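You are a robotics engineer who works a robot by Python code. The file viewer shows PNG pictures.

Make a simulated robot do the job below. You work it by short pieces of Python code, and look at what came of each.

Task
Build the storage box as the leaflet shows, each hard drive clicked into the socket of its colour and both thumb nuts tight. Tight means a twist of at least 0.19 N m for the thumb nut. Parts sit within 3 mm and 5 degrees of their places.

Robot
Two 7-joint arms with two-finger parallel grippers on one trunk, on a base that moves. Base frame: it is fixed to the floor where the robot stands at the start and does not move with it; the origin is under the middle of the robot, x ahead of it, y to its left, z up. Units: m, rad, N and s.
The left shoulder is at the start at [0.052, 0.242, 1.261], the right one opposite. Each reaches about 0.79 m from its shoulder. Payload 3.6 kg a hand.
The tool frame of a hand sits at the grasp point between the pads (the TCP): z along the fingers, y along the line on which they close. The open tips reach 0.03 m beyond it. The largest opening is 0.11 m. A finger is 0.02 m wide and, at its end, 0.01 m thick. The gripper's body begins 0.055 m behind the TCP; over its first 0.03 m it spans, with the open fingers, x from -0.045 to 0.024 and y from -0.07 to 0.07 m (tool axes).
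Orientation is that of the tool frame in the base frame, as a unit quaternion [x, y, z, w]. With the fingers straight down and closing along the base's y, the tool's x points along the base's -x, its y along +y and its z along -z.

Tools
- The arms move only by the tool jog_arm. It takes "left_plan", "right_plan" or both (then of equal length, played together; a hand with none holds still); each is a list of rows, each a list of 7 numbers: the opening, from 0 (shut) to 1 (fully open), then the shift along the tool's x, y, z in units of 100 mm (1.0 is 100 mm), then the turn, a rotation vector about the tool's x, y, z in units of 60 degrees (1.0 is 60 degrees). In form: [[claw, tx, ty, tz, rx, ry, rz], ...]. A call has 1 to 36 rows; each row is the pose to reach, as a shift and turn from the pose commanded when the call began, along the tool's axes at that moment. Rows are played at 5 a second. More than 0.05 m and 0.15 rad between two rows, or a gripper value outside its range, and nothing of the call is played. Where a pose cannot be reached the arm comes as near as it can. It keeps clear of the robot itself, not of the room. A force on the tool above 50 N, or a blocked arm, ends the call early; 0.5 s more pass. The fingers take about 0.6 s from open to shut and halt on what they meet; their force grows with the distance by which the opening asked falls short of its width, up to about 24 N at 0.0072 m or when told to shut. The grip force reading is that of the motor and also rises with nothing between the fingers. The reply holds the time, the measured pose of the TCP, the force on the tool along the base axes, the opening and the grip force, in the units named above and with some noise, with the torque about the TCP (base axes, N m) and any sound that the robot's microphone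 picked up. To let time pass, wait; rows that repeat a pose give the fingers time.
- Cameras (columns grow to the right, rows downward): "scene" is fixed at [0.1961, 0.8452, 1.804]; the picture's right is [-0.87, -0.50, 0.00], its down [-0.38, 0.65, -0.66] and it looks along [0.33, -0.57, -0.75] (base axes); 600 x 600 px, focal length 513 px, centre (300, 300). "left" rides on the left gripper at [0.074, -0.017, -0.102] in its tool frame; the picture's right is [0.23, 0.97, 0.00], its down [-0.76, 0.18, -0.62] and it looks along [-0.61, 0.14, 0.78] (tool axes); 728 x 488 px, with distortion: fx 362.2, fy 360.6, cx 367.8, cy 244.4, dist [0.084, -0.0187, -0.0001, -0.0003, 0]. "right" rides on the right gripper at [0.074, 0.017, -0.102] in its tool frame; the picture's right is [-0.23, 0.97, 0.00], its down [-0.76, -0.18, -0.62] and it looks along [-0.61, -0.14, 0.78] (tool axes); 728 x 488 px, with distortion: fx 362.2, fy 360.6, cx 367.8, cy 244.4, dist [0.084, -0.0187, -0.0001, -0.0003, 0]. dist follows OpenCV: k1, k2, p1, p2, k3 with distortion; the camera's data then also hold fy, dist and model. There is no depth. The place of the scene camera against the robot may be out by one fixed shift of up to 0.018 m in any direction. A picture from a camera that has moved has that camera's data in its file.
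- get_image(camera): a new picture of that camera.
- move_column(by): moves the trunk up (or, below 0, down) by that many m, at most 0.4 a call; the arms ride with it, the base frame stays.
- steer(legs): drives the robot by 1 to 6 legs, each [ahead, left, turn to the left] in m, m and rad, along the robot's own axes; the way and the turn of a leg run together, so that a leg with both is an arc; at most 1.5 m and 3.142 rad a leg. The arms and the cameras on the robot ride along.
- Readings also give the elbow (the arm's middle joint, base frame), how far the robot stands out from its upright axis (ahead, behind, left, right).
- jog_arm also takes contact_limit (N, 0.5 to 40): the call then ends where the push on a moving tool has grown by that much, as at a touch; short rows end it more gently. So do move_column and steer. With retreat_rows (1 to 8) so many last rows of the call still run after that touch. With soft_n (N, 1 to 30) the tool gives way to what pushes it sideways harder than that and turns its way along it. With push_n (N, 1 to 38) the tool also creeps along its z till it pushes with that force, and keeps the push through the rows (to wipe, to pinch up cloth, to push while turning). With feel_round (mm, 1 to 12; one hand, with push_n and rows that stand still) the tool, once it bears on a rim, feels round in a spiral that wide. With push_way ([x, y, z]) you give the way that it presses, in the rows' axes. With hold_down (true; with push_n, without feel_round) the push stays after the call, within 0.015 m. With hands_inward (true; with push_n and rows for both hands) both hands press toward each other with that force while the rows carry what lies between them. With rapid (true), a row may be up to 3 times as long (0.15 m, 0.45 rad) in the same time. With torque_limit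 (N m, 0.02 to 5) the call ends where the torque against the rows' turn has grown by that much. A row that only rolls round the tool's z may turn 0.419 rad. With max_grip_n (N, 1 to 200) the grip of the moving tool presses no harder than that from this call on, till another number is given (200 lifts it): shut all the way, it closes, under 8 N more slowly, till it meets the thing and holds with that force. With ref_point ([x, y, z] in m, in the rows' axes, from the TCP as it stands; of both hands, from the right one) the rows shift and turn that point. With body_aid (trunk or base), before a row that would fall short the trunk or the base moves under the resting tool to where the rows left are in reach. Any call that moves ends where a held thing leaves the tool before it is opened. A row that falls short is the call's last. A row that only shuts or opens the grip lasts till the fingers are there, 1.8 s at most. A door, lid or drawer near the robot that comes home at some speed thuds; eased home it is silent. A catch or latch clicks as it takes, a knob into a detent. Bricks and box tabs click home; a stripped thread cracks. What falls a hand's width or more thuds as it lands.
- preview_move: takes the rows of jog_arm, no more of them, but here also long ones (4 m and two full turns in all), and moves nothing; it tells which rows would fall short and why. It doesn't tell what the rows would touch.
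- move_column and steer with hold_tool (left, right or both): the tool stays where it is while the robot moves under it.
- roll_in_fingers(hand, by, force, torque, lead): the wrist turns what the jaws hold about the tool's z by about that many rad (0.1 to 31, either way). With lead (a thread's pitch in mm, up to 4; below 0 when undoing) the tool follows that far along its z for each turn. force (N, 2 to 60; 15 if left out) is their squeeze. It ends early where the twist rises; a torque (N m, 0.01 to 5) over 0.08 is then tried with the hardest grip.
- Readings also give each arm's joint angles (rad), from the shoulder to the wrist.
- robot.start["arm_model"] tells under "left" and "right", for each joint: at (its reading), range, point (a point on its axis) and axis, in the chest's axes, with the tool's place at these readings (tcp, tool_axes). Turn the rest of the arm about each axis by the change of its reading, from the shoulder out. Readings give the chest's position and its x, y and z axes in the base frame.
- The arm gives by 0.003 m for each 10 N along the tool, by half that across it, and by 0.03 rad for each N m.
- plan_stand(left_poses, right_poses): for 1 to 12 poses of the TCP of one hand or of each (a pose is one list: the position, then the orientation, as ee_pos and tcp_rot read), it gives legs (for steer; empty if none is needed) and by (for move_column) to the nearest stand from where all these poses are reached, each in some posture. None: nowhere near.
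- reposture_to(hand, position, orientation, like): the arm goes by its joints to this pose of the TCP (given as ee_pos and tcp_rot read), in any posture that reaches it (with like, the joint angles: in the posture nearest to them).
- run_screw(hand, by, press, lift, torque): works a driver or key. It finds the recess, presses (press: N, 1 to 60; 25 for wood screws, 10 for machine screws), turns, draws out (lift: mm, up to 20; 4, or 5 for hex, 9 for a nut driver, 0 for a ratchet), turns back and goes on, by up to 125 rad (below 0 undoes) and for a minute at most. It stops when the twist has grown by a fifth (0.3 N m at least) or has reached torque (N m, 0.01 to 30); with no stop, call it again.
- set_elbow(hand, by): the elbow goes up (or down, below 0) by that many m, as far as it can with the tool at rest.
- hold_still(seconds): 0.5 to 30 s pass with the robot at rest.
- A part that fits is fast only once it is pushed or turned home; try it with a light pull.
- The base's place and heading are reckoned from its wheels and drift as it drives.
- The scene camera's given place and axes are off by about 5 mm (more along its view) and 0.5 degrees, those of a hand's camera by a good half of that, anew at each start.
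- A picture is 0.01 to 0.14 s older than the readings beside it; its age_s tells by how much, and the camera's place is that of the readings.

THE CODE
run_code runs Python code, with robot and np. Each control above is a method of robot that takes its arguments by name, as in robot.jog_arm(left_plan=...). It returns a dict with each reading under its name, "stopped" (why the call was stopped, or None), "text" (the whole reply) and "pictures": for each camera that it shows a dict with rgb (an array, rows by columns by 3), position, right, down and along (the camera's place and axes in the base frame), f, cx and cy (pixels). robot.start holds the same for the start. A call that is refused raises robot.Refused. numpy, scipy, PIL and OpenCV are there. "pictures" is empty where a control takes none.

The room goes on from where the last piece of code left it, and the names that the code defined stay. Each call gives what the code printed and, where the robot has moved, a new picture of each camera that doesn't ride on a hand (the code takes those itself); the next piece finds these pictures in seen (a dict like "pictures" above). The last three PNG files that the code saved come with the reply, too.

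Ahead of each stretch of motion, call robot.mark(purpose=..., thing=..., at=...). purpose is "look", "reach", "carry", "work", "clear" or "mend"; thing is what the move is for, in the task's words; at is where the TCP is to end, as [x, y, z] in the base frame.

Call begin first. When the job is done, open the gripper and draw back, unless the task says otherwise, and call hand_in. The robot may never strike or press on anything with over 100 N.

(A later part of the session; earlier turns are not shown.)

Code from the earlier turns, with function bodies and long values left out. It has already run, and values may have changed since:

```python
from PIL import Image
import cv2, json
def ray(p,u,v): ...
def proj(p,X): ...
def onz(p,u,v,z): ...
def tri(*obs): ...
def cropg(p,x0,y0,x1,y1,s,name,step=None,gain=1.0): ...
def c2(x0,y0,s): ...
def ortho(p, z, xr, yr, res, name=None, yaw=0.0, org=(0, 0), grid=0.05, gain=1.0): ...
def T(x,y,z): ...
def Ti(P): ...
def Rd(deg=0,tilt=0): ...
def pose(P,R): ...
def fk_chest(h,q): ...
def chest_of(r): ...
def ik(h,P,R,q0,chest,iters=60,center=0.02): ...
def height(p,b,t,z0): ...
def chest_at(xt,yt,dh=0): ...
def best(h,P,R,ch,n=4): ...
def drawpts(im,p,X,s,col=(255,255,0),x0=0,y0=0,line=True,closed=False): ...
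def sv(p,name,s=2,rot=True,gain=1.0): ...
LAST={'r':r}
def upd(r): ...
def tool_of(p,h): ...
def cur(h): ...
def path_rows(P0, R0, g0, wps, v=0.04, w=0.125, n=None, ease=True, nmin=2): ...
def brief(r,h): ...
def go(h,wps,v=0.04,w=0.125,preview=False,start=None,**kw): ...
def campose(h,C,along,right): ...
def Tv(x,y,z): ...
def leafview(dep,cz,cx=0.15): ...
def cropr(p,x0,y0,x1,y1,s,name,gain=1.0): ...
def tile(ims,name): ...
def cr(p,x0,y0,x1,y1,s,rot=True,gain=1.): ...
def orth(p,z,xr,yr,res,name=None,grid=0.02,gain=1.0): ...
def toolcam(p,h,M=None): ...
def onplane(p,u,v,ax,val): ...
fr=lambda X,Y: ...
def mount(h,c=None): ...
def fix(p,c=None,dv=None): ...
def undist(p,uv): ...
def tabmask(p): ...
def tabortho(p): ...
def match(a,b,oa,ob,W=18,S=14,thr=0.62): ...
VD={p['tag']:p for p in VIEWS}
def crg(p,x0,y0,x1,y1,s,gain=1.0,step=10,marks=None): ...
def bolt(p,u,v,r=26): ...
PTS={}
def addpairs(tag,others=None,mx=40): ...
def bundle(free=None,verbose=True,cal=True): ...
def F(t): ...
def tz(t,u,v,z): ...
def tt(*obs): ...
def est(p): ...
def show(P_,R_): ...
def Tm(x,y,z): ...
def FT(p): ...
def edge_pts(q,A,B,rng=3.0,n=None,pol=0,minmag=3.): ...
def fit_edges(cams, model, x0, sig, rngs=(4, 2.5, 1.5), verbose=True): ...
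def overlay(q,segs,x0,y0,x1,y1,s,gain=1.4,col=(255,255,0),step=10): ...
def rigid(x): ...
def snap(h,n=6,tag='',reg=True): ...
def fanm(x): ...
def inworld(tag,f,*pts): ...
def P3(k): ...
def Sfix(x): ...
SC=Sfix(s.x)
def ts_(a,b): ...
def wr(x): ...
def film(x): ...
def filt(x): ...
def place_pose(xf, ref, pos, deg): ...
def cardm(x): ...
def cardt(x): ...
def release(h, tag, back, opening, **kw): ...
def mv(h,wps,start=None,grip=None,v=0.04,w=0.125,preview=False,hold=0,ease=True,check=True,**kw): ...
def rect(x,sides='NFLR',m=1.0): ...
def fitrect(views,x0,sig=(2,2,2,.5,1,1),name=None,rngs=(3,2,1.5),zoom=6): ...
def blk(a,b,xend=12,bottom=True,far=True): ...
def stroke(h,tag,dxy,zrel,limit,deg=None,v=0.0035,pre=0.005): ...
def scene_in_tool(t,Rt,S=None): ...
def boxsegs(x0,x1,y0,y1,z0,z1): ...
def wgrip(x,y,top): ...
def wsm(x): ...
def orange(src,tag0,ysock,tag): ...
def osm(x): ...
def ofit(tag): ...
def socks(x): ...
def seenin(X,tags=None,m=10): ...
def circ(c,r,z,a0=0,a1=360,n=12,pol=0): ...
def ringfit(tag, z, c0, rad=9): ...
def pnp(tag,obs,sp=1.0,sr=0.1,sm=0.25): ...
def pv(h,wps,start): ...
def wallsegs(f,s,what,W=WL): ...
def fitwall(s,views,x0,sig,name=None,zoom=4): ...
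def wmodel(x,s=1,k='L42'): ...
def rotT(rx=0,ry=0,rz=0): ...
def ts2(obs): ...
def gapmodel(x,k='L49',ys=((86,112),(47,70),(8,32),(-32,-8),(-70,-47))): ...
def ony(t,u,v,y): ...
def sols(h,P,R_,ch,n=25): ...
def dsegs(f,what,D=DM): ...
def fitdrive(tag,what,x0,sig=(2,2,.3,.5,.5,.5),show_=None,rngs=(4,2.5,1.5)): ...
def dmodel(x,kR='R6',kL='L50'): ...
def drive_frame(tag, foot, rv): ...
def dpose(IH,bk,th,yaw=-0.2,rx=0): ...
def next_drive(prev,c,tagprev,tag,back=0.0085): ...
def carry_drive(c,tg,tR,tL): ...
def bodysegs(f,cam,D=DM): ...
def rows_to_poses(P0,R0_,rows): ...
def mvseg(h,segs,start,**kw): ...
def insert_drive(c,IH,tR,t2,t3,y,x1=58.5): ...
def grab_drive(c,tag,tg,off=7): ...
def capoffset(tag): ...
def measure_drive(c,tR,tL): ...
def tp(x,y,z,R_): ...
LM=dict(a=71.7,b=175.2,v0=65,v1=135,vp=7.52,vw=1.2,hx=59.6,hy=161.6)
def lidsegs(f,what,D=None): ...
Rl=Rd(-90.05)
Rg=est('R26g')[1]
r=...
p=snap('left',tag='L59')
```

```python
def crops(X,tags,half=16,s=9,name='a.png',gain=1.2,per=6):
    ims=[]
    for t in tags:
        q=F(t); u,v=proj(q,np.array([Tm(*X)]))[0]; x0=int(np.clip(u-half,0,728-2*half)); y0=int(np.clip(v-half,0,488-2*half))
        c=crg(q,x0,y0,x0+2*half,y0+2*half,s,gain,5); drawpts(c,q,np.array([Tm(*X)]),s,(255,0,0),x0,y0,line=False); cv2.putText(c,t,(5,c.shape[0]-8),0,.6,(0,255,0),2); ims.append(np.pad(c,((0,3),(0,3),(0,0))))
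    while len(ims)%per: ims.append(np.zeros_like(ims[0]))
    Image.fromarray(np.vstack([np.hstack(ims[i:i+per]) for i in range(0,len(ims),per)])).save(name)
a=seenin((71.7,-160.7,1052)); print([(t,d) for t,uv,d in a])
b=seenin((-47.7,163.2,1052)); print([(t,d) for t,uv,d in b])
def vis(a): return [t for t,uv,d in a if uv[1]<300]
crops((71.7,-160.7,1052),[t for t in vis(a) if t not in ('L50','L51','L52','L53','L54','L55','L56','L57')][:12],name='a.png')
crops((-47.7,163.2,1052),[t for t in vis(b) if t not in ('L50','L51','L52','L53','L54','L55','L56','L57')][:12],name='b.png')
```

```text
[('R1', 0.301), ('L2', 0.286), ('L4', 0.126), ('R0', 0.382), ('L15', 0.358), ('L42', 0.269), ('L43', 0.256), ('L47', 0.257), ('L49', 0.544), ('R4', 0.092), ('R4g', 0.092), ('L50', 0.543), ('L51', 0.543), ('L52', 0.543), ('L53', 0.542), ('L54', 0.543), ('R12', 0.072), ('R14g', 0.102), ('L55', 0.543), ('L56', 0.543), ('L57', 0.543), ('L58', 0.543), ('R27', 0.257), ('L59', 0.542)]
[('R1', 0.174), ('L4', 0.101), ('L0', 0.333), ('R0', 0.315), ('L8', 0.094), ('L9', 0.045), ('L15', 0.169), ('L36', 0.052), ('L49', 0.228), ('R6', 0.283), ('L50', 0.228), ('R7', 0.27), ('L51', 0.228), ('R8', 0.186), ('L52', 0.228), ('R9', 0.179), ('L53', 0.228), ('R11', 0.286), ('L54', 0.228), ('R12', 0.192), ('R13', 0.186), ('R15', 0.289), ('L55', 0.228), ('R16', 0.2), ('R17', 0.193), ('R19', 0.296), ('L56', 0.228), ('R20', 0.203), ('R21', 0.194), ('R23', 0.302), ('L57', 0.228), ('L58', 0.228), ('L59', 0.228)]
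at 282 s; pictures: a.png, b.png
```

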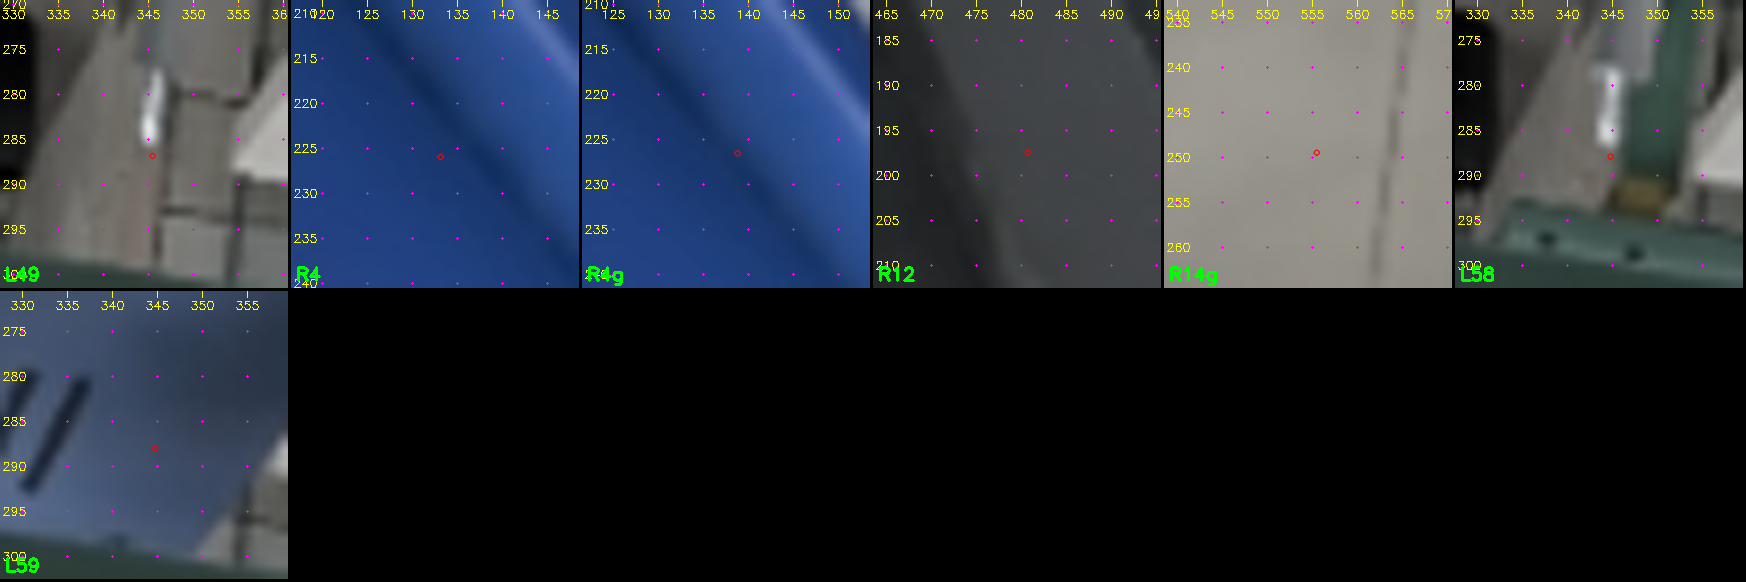

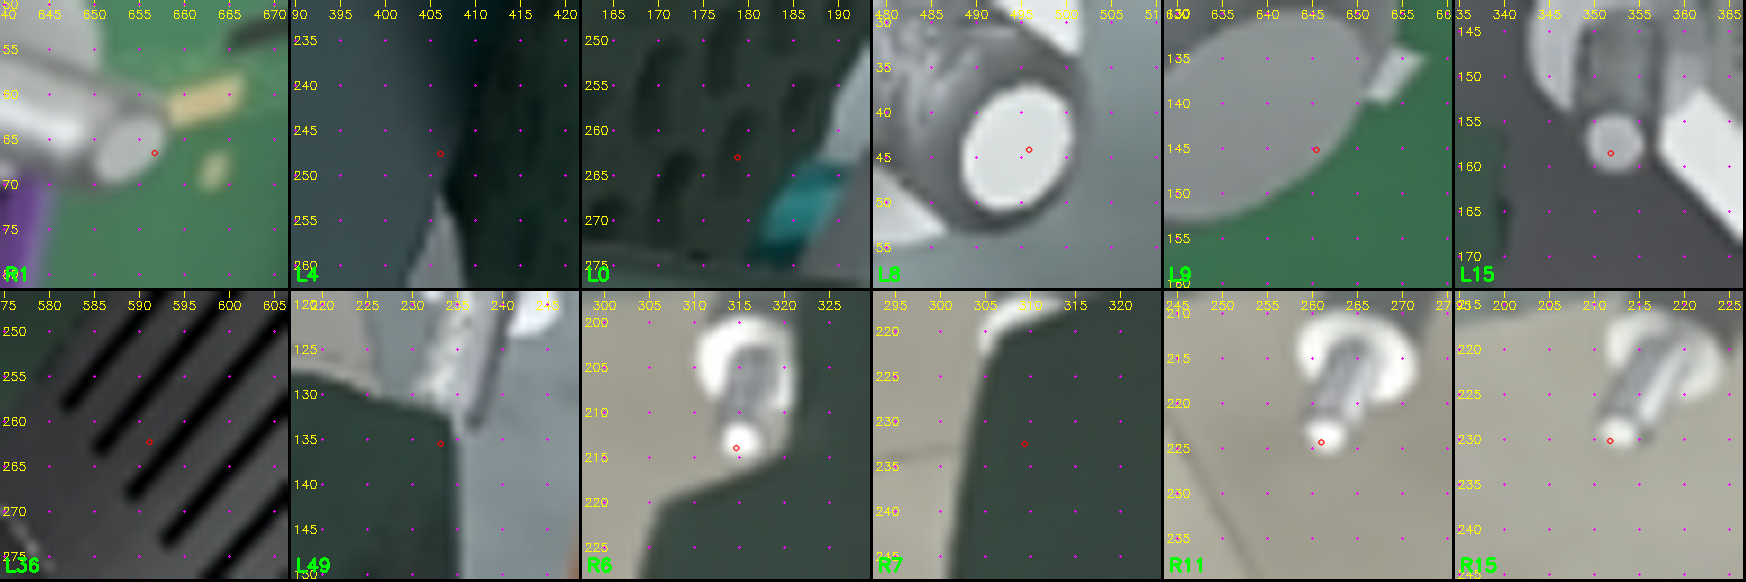

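```python
PTS['studFL']={'R1':(653.9,66.2),'L8':(494.5,44),'L15':(352.2,157.4),'R6':(315,213.3),'R11':(261.4,223.6),'R15':(212.5,229.4)}
for k in ['studFL','postFL','postBL','postFR']: print(k,tt(*[(t,*uv) for t,uv in PTS[k].items()]))
print('postFR views',PTS['postFR'])
print('BR stud x',ony('L58',344.7,285,-160.6),ony('L49',345.2,284.5,-160.6),'FR post',ony('L58',264.5,265.3,-160.6))
tile([crg(F('L59'),185,125,445,305,5,1.3)],'a.png')
crops((-47.9,-160.7,1038),['L58','R10','R10g','R18','R18g','R1'],name='b.png')
```

```text
studFL (array([ -47.7,  163. , 1050.9]), [0.3, 0.2, 0.3, 0.2, 0.1, 0.2])
postFL (array([ -47.8,  163.7, 1038.5]), [0.2, 0.1, 0.2])
postBL (array([  72.1,  162.8, 1038. ]), [0.2, 0.2, 0.2, 0.0, 0.1])
postFR (array([ -48.1, -160.7, 1037.3]), [0.0, 0.0, 0.0])
postFR views {'L4': (363.6, 34.4), 'L5': (359.3, 121.5), 'R1': (86.0, 213.5)}
BR stud x [  71.  -160.6 1047.7] [  70.9 -160.6 1048.6] FR post [ -48.8 -160.6 1037.8]
at 282 s; pictures: a.png, b.png
```

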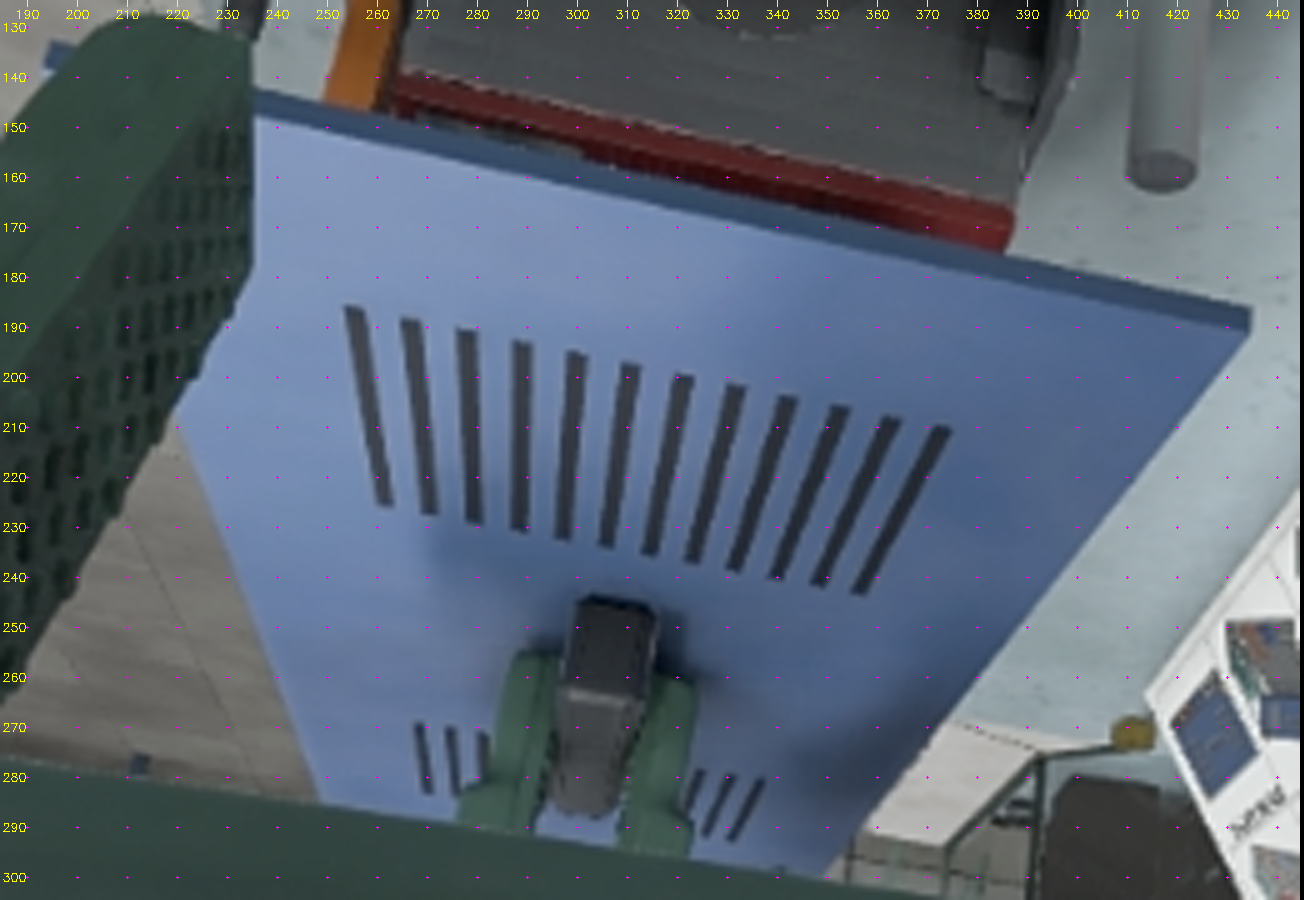

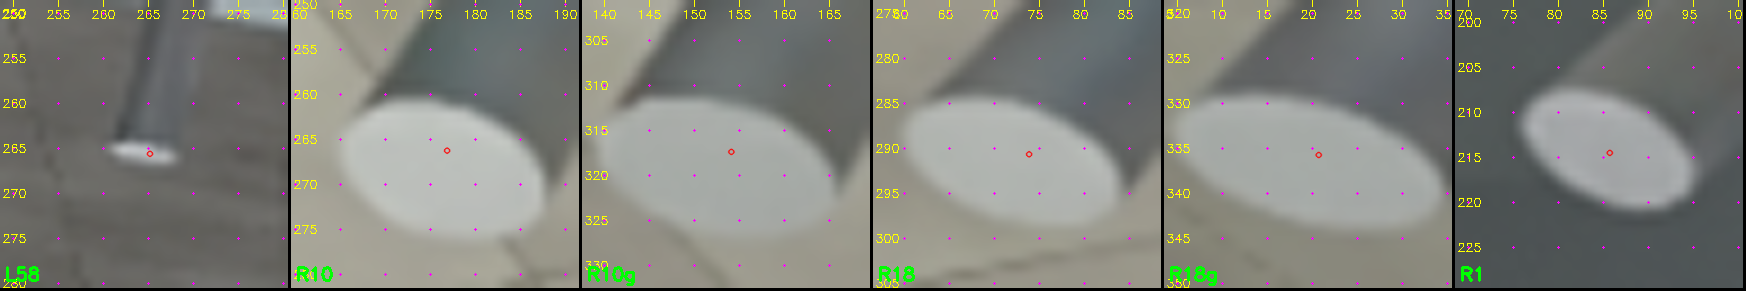

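```python
def lidL(f,D):
    S=lidsegs(f,[('x',-1,-110,70),('x',1,-150,170),('y',1,-38,68),('vs',1,[0,2,4,7,9,11],70,130),('vs',-1,[0,1,10,11],70,130)],D)
    for i in (0,3,6,8,11):
        for v in (D['v0'],D['v1']): S.append((f((i-5.5)*D['vp']-0.8,v,0),f((i-5.5)*D['vp']+0.8,v,0)))
    return S
def lidR(f,D):
    S=lidsegs(f,[('x',-1,-55,75),('x',1,-100,45),('vs',1,[0,1,2],66.5,72)],D)
    for i in (0,1,2,3,4,5): S.append((f((i-5.5)*D['vp']-0.8,D['v0'],0),f((i-5.5)*D['vp']+0.8,D['v0'],0)))
    for i in (4,5,11): S.append((f((i-5.5)*D['vp']-0.8,-D['v0'],0),f((i-5.5)*D['vp']+0.8,-D['v0'],0)))
    return S
def lidmodel(x,tR='R27',tL='L59'):
    D=dict(LM)
    if len(x)>6: D.update(a=x[6],b=x[7],v0=x[8],v1=x[9],vp=x[10],vw=x[11])
    f=wr(x); o={}
    if tR: o[tR]=lidR(f,D)
    if tL: o[tL]=lidL(f,D)
    return o
def holes(x): f=wr(x); return (Ti(f(-LM['hx'],LM['hy'],0))*1000).round(2),(Ti(f(LM['hx'],-LM['hy'],0))*1000).round(2)
LM.update(hx=59.6,hy=161.85)
x0=[9.6,1.2,1069.7,0.1,0,-0.1,71.7,175.2,65,135,7.52,1.3]
xl=fit_edges({t:F(t) for t in ('R27','L59')},lidmodel,x0,[1.5,1.5,1,.4,.4,.4,.4,.5,.4,.4,.05,.2],(4,2.5,1.5)); print(holes(xl))
M=lidmodel(xl); tile([overlay(F('L59'),M['L59'],185,125,445,305,5,1.3)],'a.png'); tile([overlay(F('R27'),M['R27'],60,0,600,330,2,1.3,step=50)],'b.png')
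LM.update(a=xl[6],b=xl[7],v0=xl[8],v1=xl[9],vp=xl[10],vw=xl[11])
xL=fit_edges({'L59':F('L59')},lambda x:lidmodel(x,None,'L59'),xl[:6],[1.5,1.5,1,.4,.4,.4],(2,1.5)); print('L',holes(xL))
xR=fit_edges({'R27':F('R27')},lambda x:lidmodel(x,'R27',None),xl[:6],[1.5,1.5,1,.4,.4,.4],(2,1.5)); print('R',holes(xR))
crops((72.1,162.8,1038),['L59','L58'],name='c.png',per=2)
```

```text
fit [   8.98    1.21 1069.2    -0.03   -0.04   -0.13   71.96  175.58   65.27  134.78    7.51    1.4 ] sd [0.04 0.09 0.11 0.06 0.07 0.02 0.08 0.28 0.09 0.22 0.01 0.02] 
  res [(25, -0.26), (21, -0.03), (7, 0.04), (7, -0.0), (7, -0.02), (7, -0.1), (7, -0.12), (6, -0.14), (3, -0.03), (3, 0.01), (3, 0.05), (3, -0.01), (3, -0.05), (3, 0.01), (3, 0.08), (3, -0.32), (3, 0.11), (20, 0.09), (25, 0.17), (25, 0.06), (11, 0.07), (11, 0.11), (11, 0.14), (11, 0.19), (10, 0.08), (10, 0.11), (10, -0.03), (10, 0.1), (10, -0.05), (10, 0.03), (10, -0.06), (10, 0.06), (4, -0.07), (4, 0.04), (4, -0.07), (4, -0.12), (4, -0.03), (4, 0.01), (4, -0.06), (4, 0.03), (3, 0.07), (3, 0.08), (3, 0.01), (3, -0.04), (3, -0.02), (3, -0.06), (3, 0.05), (3, -0.07), (3, -0.17), (3, 0.09)]
(array([ -50.25,  163.19, 1069.08]), array([  68.21, -160.78, 1069.33]))
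fit [   8.93    1.41 1069.28   -0.02   -0.05   -0.14] sd [0.05 0.33 0.12 0.06 0.08 0.03] 
  res [(20, 0.0), (25, 0.19), (25, 0.06), (11, -0.04), (11, 0.02), (11, 0.03), (11, 0.09), (10, -0.0), (10, 0.04), (10, -0.08), (10, 0.04), (10, -0.09), (10, -0.0), (10, -0.08), (10, 0.04), (4, -0.01), (4, 0.08), (4, -0.01), (3, -0.02), (4, 0.0), (4, 0.04), (4, -0.03), (4, 0.06), (3, 0.07), (3, 0.06), (3, 0.02), (3, -0.04), (3, -0.02), (3, -0.07), (3, 0.06), (3, -0.07), (3, -0.15), (3, 0.1)]
L (array([ -50.29,  163.4 , 1069.17]), array([  68.15, -160.58, 1069.39]))
fit [   9.06    1.22 1069.28    0.05    0.02   -0.14] sd [0.06 0.02 0.08 0.08 0.11 0.05] 
  res [(25, -0.3), (21, 0.1), (7, 0.04), (7, 0.01), (7, 0.02), (7, -0.03), (7, -0.02), (6, -0.03), (3, -0.04), (3, 0.01), (3, 0.06), (3, -0.0), (3, -0.05), (3, 0.02), (3, 0.06), (3, -0.35), (3, 0.03)]
R (array([ -50.13,  163.21, 1069.44]), array([  68.26, -160.78, 1069.12]))
at 282 s; pictures: a.png, b.png, c.png
```

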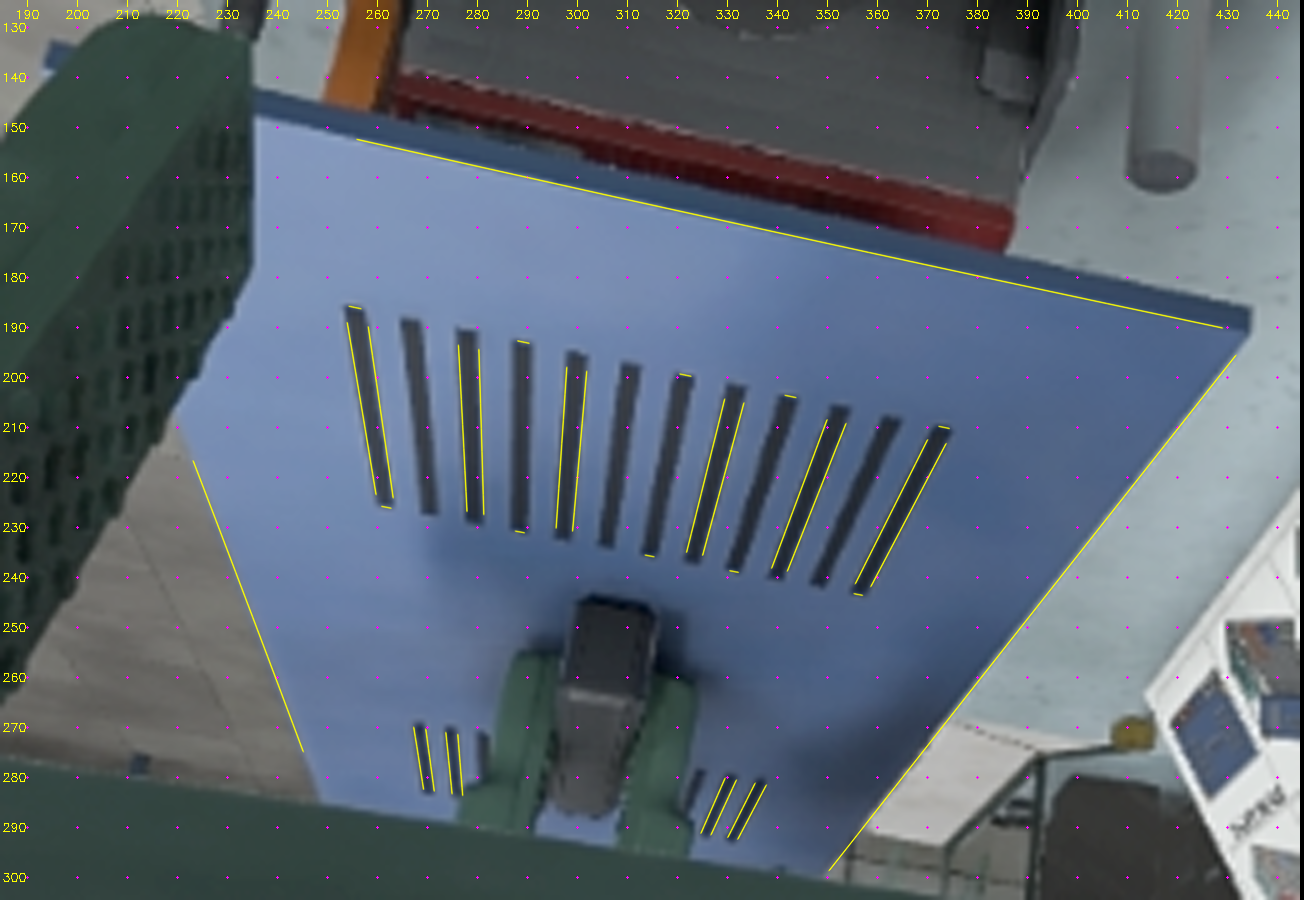

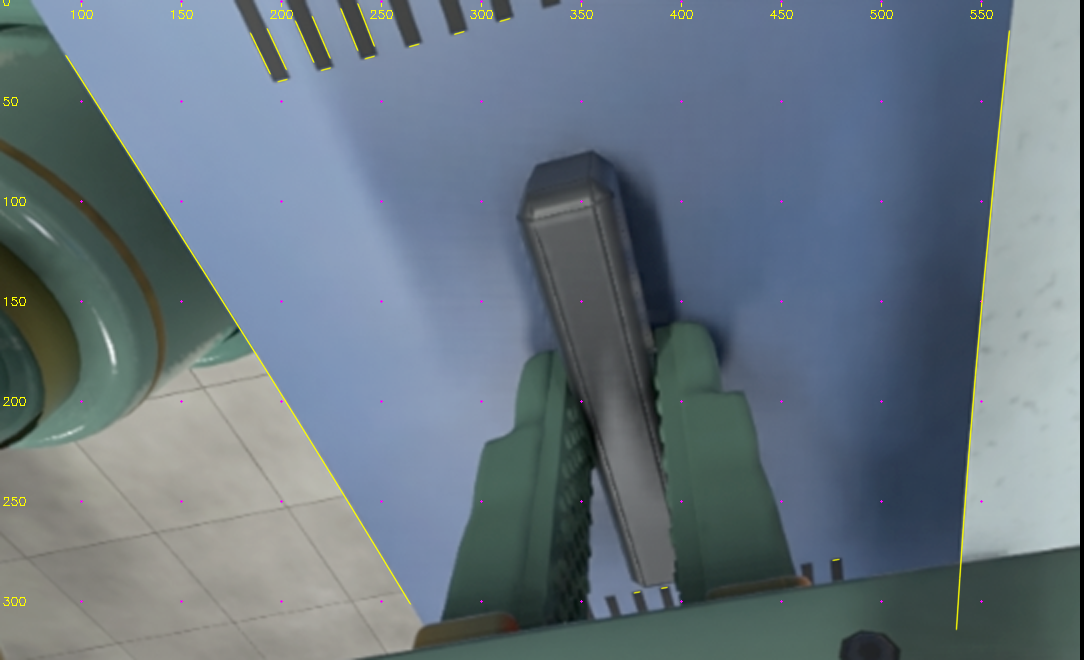

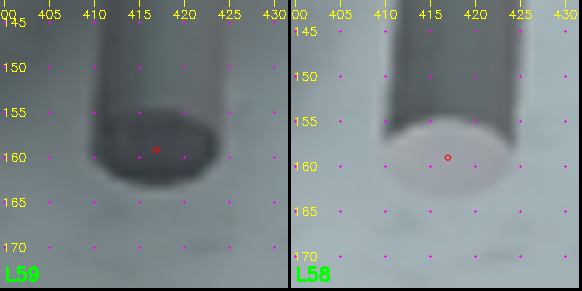

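```python
LM.update(hx=59.8)
Pc,Rc_=est('R27'); Rt=rotT(0,0,0.03)*Rc_
r=mv('right',[(Pc+Tv(0.00285,-0.00015,-0.005),Rt,0),(Pc+Tv(0.00285,-0.00015,-0.011),Rt,0)],start=(Pc,Rc_),v=0.004,contact_limit=5)
p=snap('right',tag='R28'); addpairs('R28'); p=snap('left',tag='L60'); addpairs('L60'); bundle(free=['R28','L60'],cal=False,verbose=False); print(show(*est('R28')))
d=Ti(est('R28')[0])*1000-Ti(Pc)*1000
xl2=fit_edges({t:F(t) for t in ('R28','L60')},lambda x:lidmodel(x,'R28','L60'),np.r_[xl[:3]+d,xl[3:6]],[1.5,1.5,1,.4,.4,.4],(3,2,1.5),verbose=False); print(xl2.round(2),holes(xl2))
xL=fit_edges({'L60':F('L60')},lambda x:lidmodel(x,None,'L60'),xl2,[1.5,.3,1,.4,.4,.4],(2,1.5),verbose=False); print('L',xL.round(2),holes(xL))
tile([overlay(F('L60'),lidmodel(xl2,'R28','L60')['L60'],185,100,445,305,5,1.3)],'a.png')
```

```text
t=282.7 right T=[  11.9069    2.2967 1090.4   ] ypr=[-90.2   0.3   0.2] F=[0.5, 0.0, -3.2] M=[0.0, 0.0, -0.02] w=0.0159 gf=24.3 q=[1.585, 0.093, -1.958, 1.735, -2.049, 1.401, -0.356] stopped=None
   >> right joints allow a turn about the tool's z of: [3.84, -2.618]
(array([  11.89,    1.8 , 1091.98]), array([-90.28,   0.24,   0.11]))
[  11.75    0.8  1058.78   -0.03    0.01   -0.15] (array([ -47.63,  162.81, 1058.72]), array([  71.12, -161.2 , 1058.83]))
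L [  11.71    0.73 1058.83   -0.06    0.02   -0.14] (array([ -47.68,  162.73, 1058.67]), array([  71.1 , -161.27, 1059.  ]))
at 283 s; pictures: scene, a.png
```

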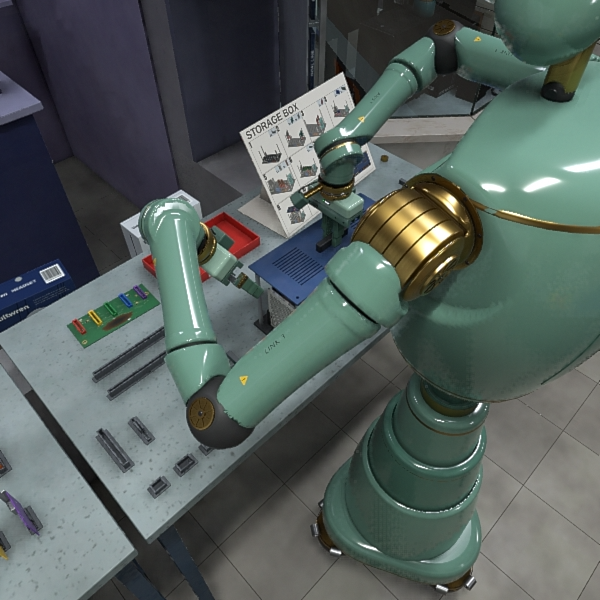

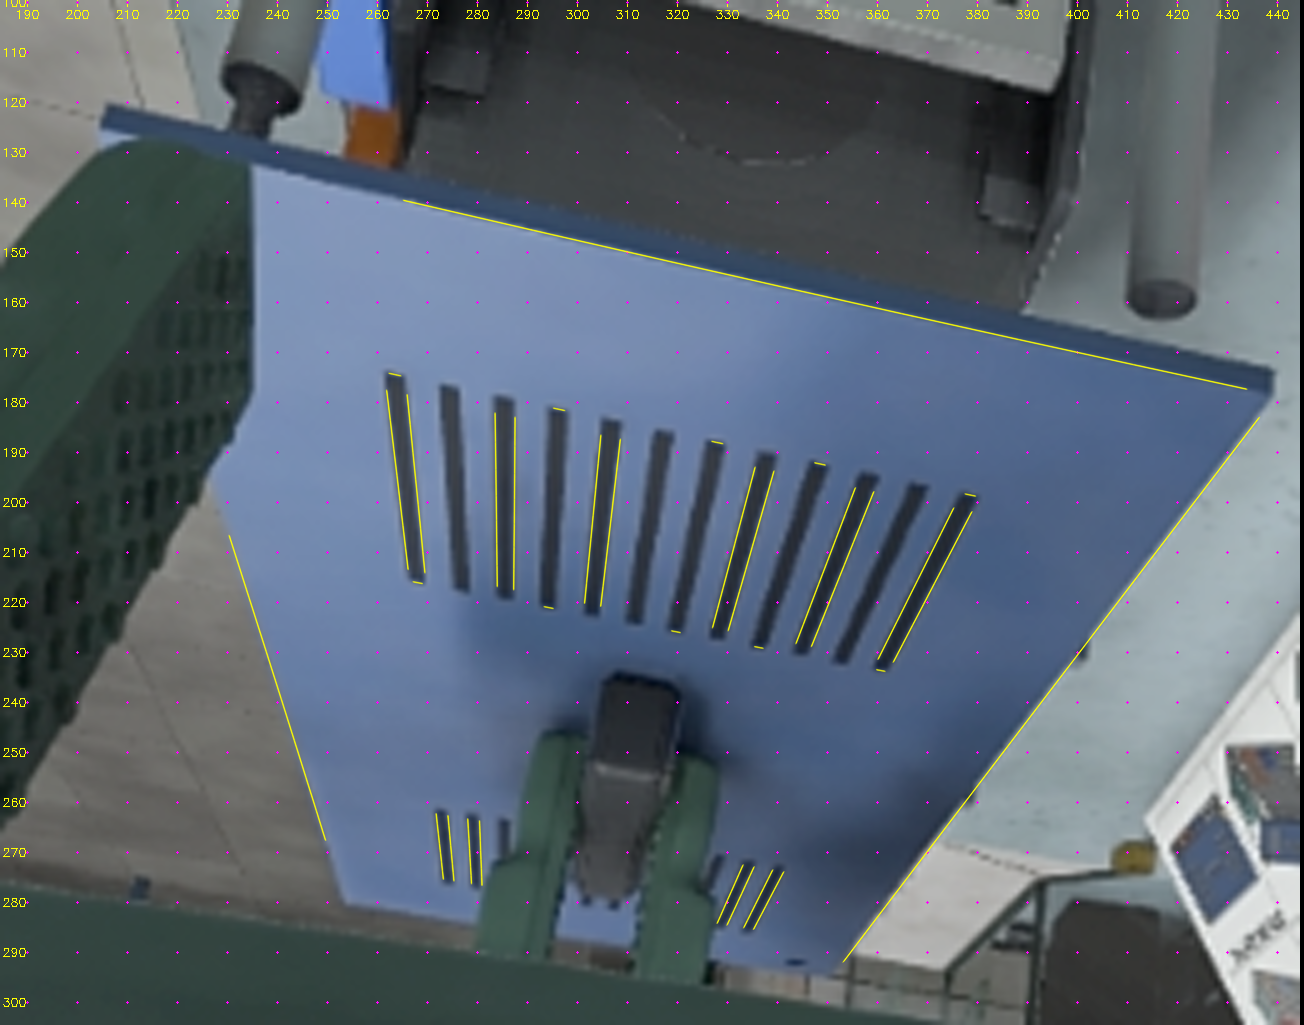

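```python
robot.mark(purpose='work',thing='lid',at=[float(v) for v in Tm(12,2,1075)])
Pc,Rc_=est('R28')
r=mv('right',[(Pc+Tv(0.0001,0.0002,-0.019),Rc_,0)],start=(Pc,Rc_),v=0.003,contact_limit=7)
p=snap('right',tag='R29'); addpairs('R29'); p=snap('left',tag='L61'); addpairs('L61'); bundle(free=['R29','L61'],cal=False,verbose=False); print(show(*est('R29')))
d=Ti(est('R29')[0])*1000-Ti(Pc)*1000
xl3=fit_edges({t:F(t) for t in ('R29','L61')},lambda x:lidmodel(x,'R29','L61'),np.r_[xl2[:3]+d,xl2[3:6]],[1.5,1.5,1,.4,.4,.4],(3,2,1.5),verbose=False); print(xl3.round(2),holes(xl3))
tile([crg(F('L61'),185,85,455,300,5,1.3)],'a.png')
```

```text
t=285.0 right T=[  14.0397    2.4426 1074.3   ] ypr=[-90.2   0.3   0.1] F=[-0.8, -0.9, -1.6] M=[0.13, 0.06, 0.02] w=0.0159 gf=23.8 q=[1.552, 0.082, -1.977, 1.705, -2.066, 1.377, -0.356] stopped=stopped in row 8 (right hand): the force on the tool changed by as much as was asked; the commanded pose now lies on the row's line, as far along as the tool got
   >> right joints allow a turn about the tool's z of: [3.84, -2.618] | stopped in row 8 (right hand): the force on the tool changed by as much as was asked; the commanded pose now lies on the row's line, as far along as the tool got
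(array([  12.8 ,    2.62, 1075.34]), array([-90.22,   0.31,   0.01]))
[  12.58    1.66 1042.19    0.09    0.06   -0.16] (array([ -46.77,  163.68, 1042.5 ]), array([  71.93, -160.35, 1041.88]))
at 285 s; pictures: scene, a.png
```

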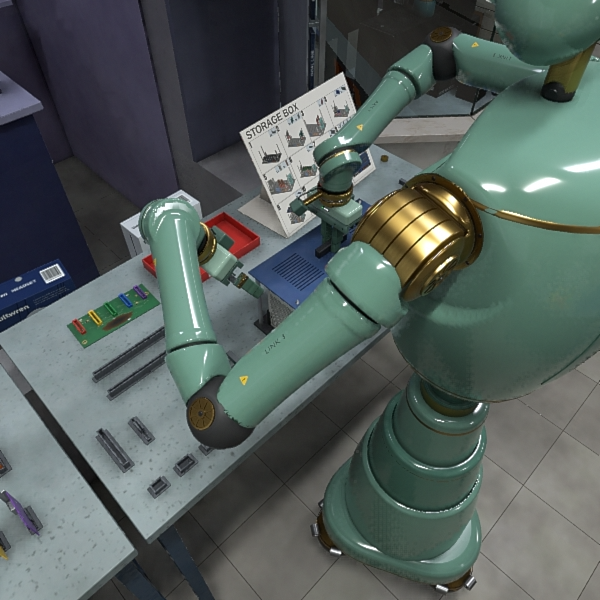

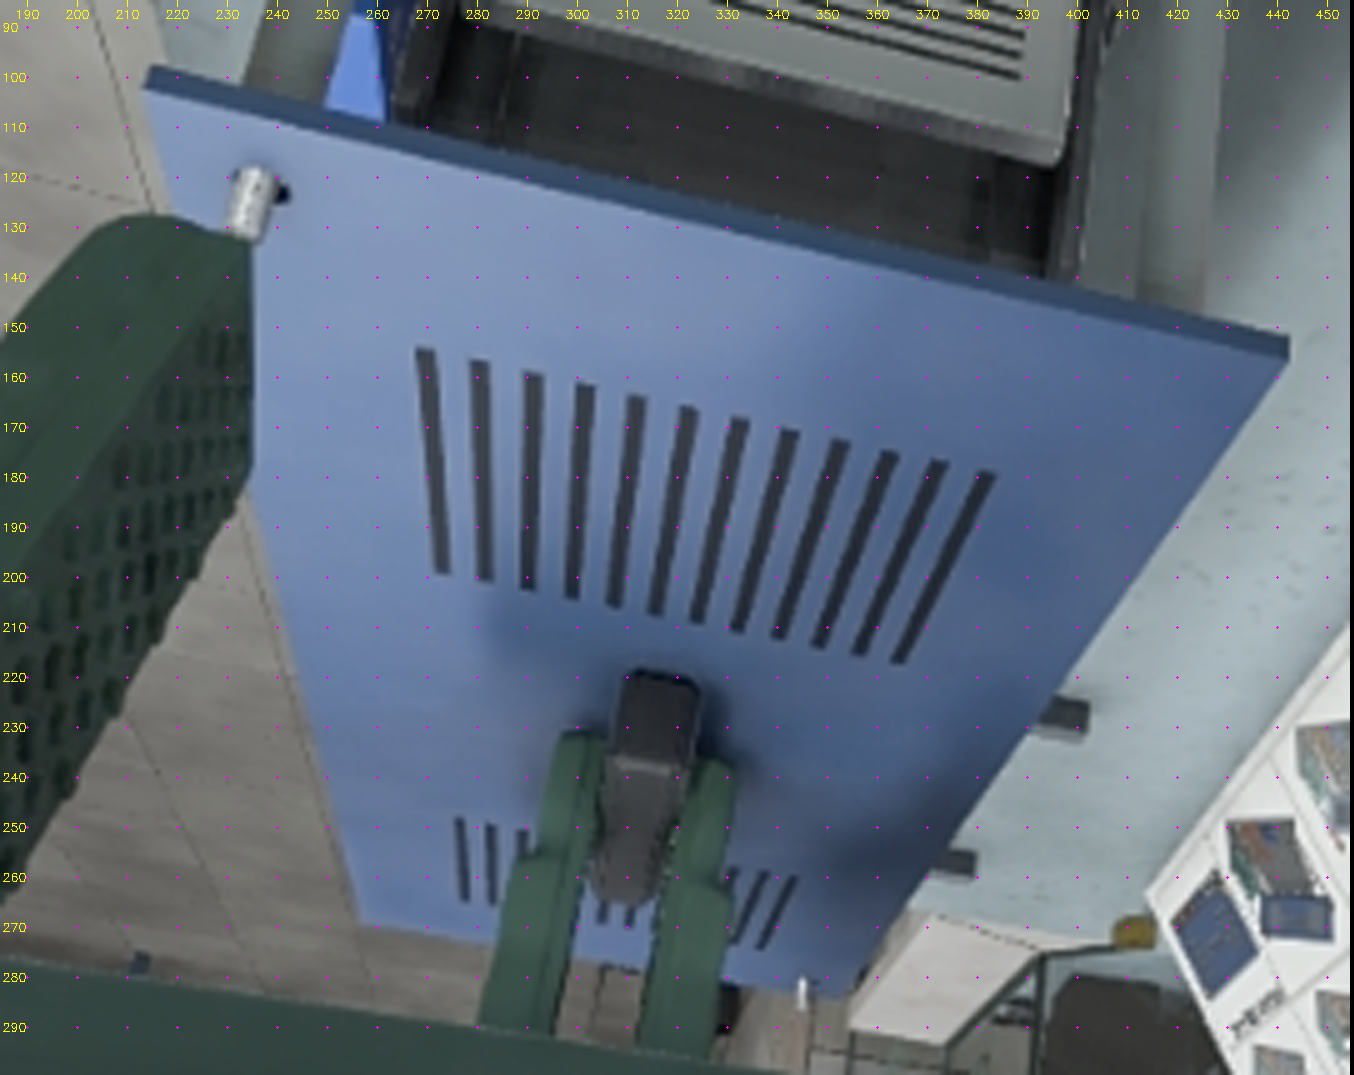

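```python
tile([crg(F('R2'),425,120,545,165,10,1.2)],'a.png')
tile([crg(F('L8'),440,0,520,65,9,1.0),crg(F('L9'),520,40,670,165,5,1.0)],'b.png')
print('leaflet BR',tt(('R2',727-565/2,487-801/2),('R26',644.3,223.5),('L49',413.7,262)))
X,e=tri((SC,375,167.7),(F('R2'),727-565/2,487-801/2)); print(Ti(X)*1000,e)
Image.fromarray(crg(SC,220,60,400,245,6,1.2)).save('c.png')
```

```text
leaflet BR (array([ 282. , -504.8,  866.2]), [0.1, 0.3, 0.2])
[ 279.7386 -502.7709  874.5   ] [0.5, 0.5]
at 285 s; pictures: a.png, b.png, c.png
```

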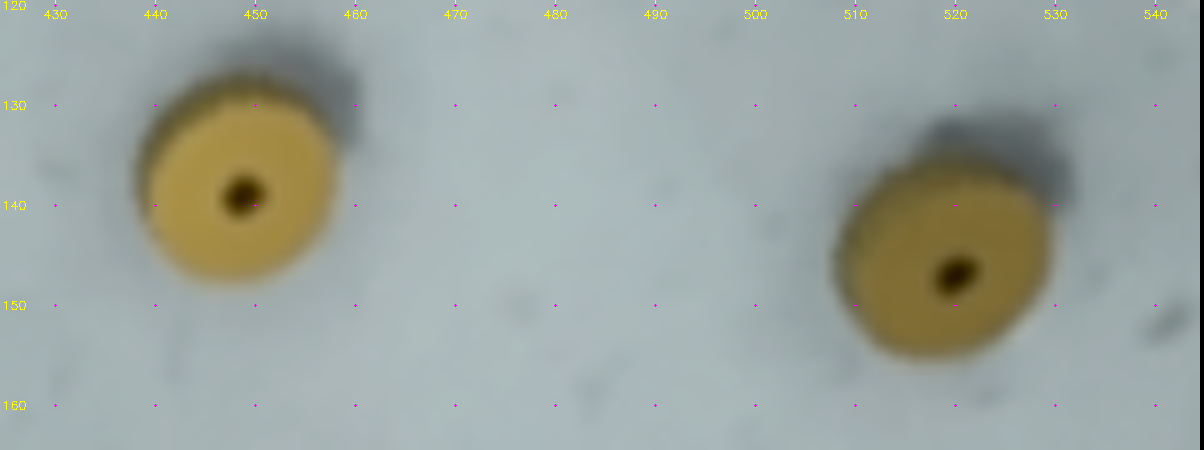

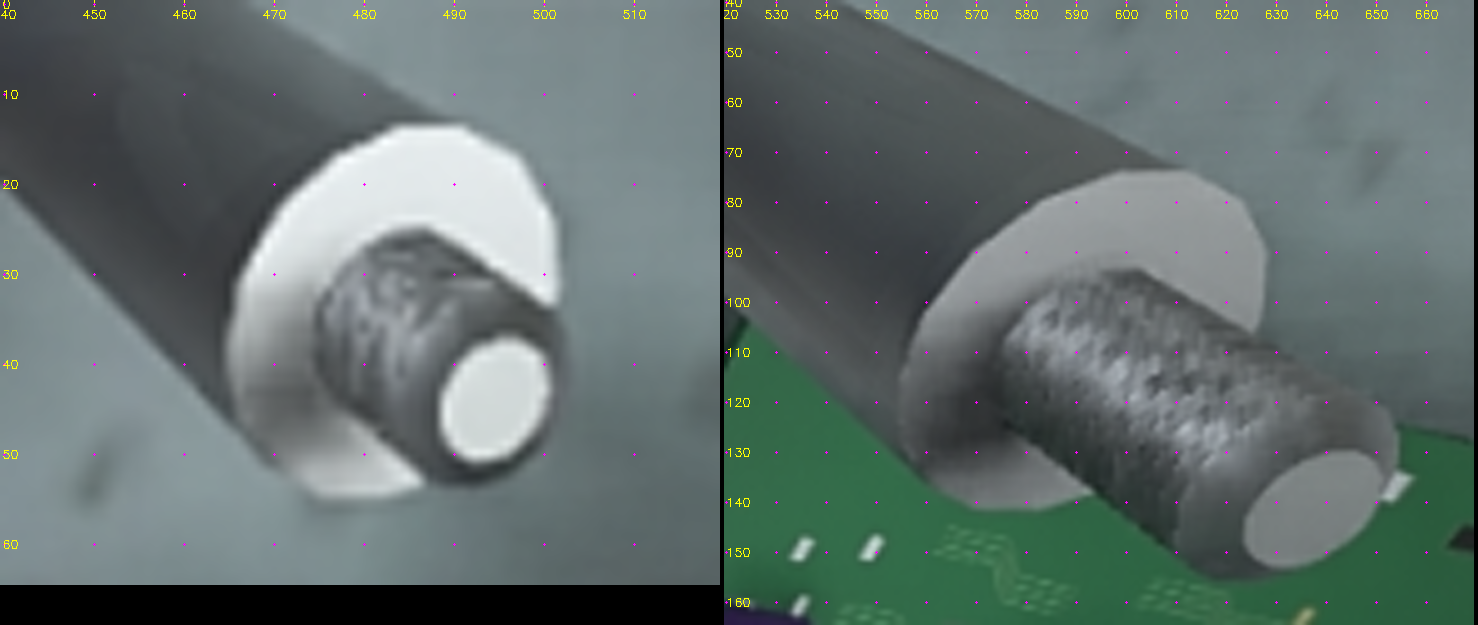

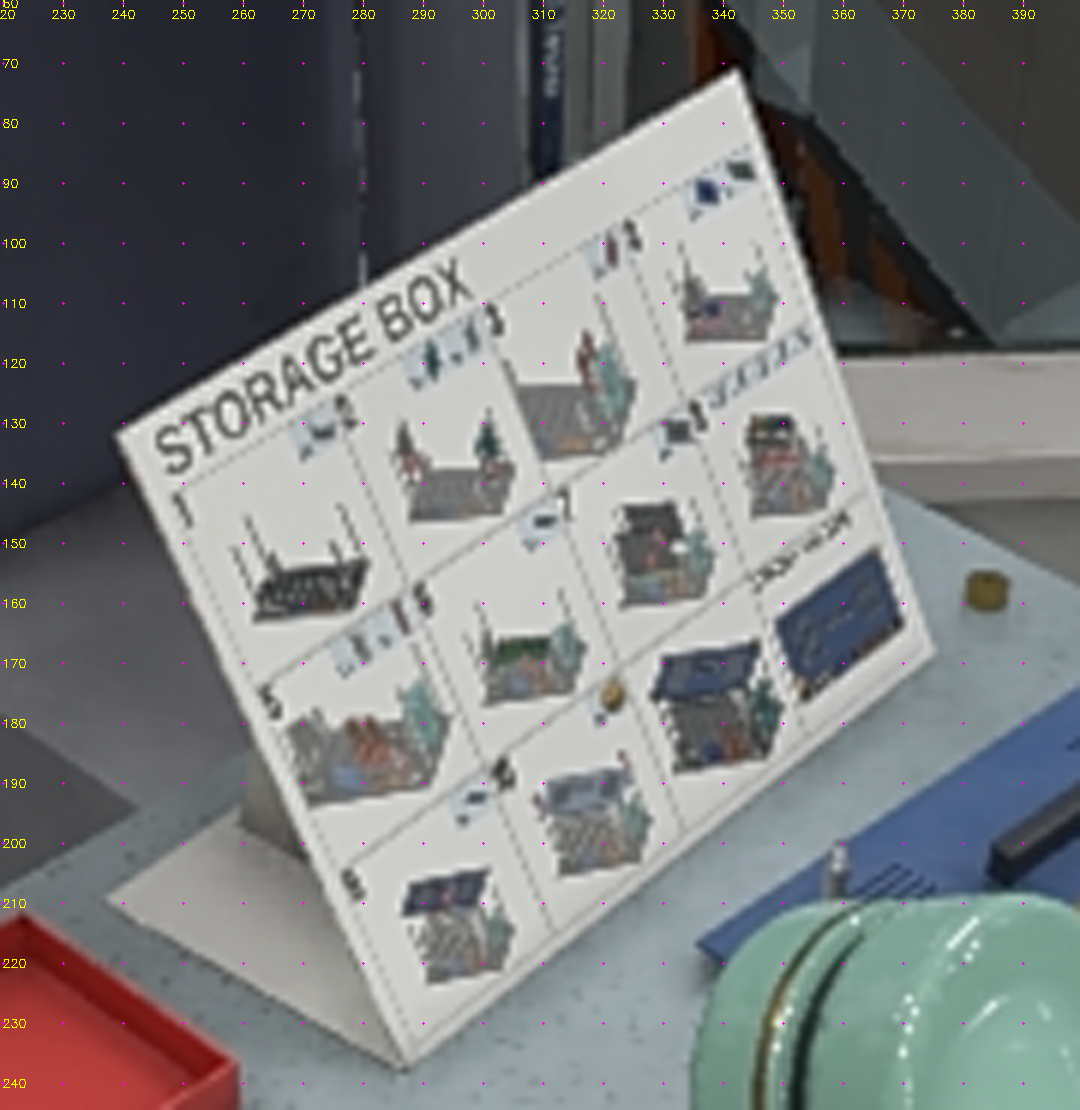

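```python
qq=F('R2'); o=np.array(qq['position'])
A_=onz(qq,727-565/2,487-801/2,.86); B_=onz(qq,727-0/2,487-628/2,.86); n=np.cross(A_-o,B_-o)
so=np.array(SC['position']); d=onz(SC,342.5,70.5,.86)-so; X=so+d*((o-so)@n)/(d@n); print('leaflet top right',Ti(X)*1000)
print('leaflet BL',tt(('L42',606,238.5),('L47',514.5,218.5),('R27',651,102)))
for z in (.872,.876,.880):
    print(z,tz('R2',448.7,139,z),tz('R2',520,147,z),'dia',np.linalg.norm(tz('R2',439.2,140,z)-tz('R2',458.3,138.2,z)))
tile([crg(F('L58'),400,258,424,282,20,1.3,2),crg(SC,374,148,396,170,20,1.3,2)],'a.png')
print('plinth floor edge',tz('R2',727-455/2,487-630/2,0),tz('R2',727-560/2,487-562/2,0),tz('R2',727-657/2,487-497/2,0))
print('table legs',tz('R0',727-1045/2,487-908/2,0),tz('R0',727-255/2,487-888/2,0))
sv(VD['R27'],'b.png',1,rot=False); print(LAST['r']['text'])
```

```text
leaflet top right [ 422.2554 -485.0721 1136.3638]
leaflet BL (array([247.4, -88.8, 861.8]), [0.8, 0.4, 1.0])
0.872 [ 297.5 -565.9  872. ] [ 391.3 -574.3  872. ] dia 24.186773244895647
0.876 [ 296.5 -564.3  876. ] [ 389.5 -572.6  876. ] dia 23.98833049630586
0.88 [ 295.5 -562.6  880. ] [ 387.7 -570.9  880. ] dia 23.789913829183966
plinth floor edge [  738.1 -1047.8     0. ] [  559.1 -1213.8     0. ] [  367.5 -1398.1     0. ]
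table legs [ -92.3 -572.4    0. ] [-91.5 584.4   0. ]
time_s: 285.0
left_ee_pos: [0.6304, 0.3369, 1.138]
left_tcp_rot: [0.764, 0.591, -0.206, 0.157]
left_wrist_force: [-0.2, -0.7, -0.1]
left_moment: [-0.01, -0.02, -0.01]
left_width: 0.1097
left_gripper_force: 0.1
left_joint angles: [0.225, 0.855, -0.127, 2.042, 2.119, -2.066, -0.234]
left_elbow: [0.4425, 0.6022, 1.2096]
right_ee_pos: [0.5462, 0.0988, 1.0743]
right_tcp_rot: [0.793, 0.61, 0.003, -0.001]
right_wrist_force: [-0.8, -0.9, -1.6]
right_moment: [0.13, 0.06, 0.02]
right_width: 0.0159
right_gripper_force: 23.8
right_joint angles: [1.552, 0.082, -1.977, 1.705, -2.066, 1.377, -0.356]
right_elbow: [0.4582, -0.1518, 1.3825]
right joints allow a turn about the tool's z of: [3.84, -2.618]
trunk travel left (down, up): [-0.518, 0.245]
robot x, y, heading: [0.2049, 0.178, -0.304]
stands out: [0.427, 0.324, 0.552, 0.308]
chest position: [0.2134, 0.1776, 1.4047]
chest axes: [[0.9529, -0.3023, -0.0228], [0.3023, 0.9532, -0.0001], [0.0217, -0.0068, 0.9997]]
stopped in row 8 (right hand): the force on the tool changed by as much as was asked; the commanded pose now lies on the row's line, as far along as the tool got
at 285 s; pictures: a.png, b.png
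```

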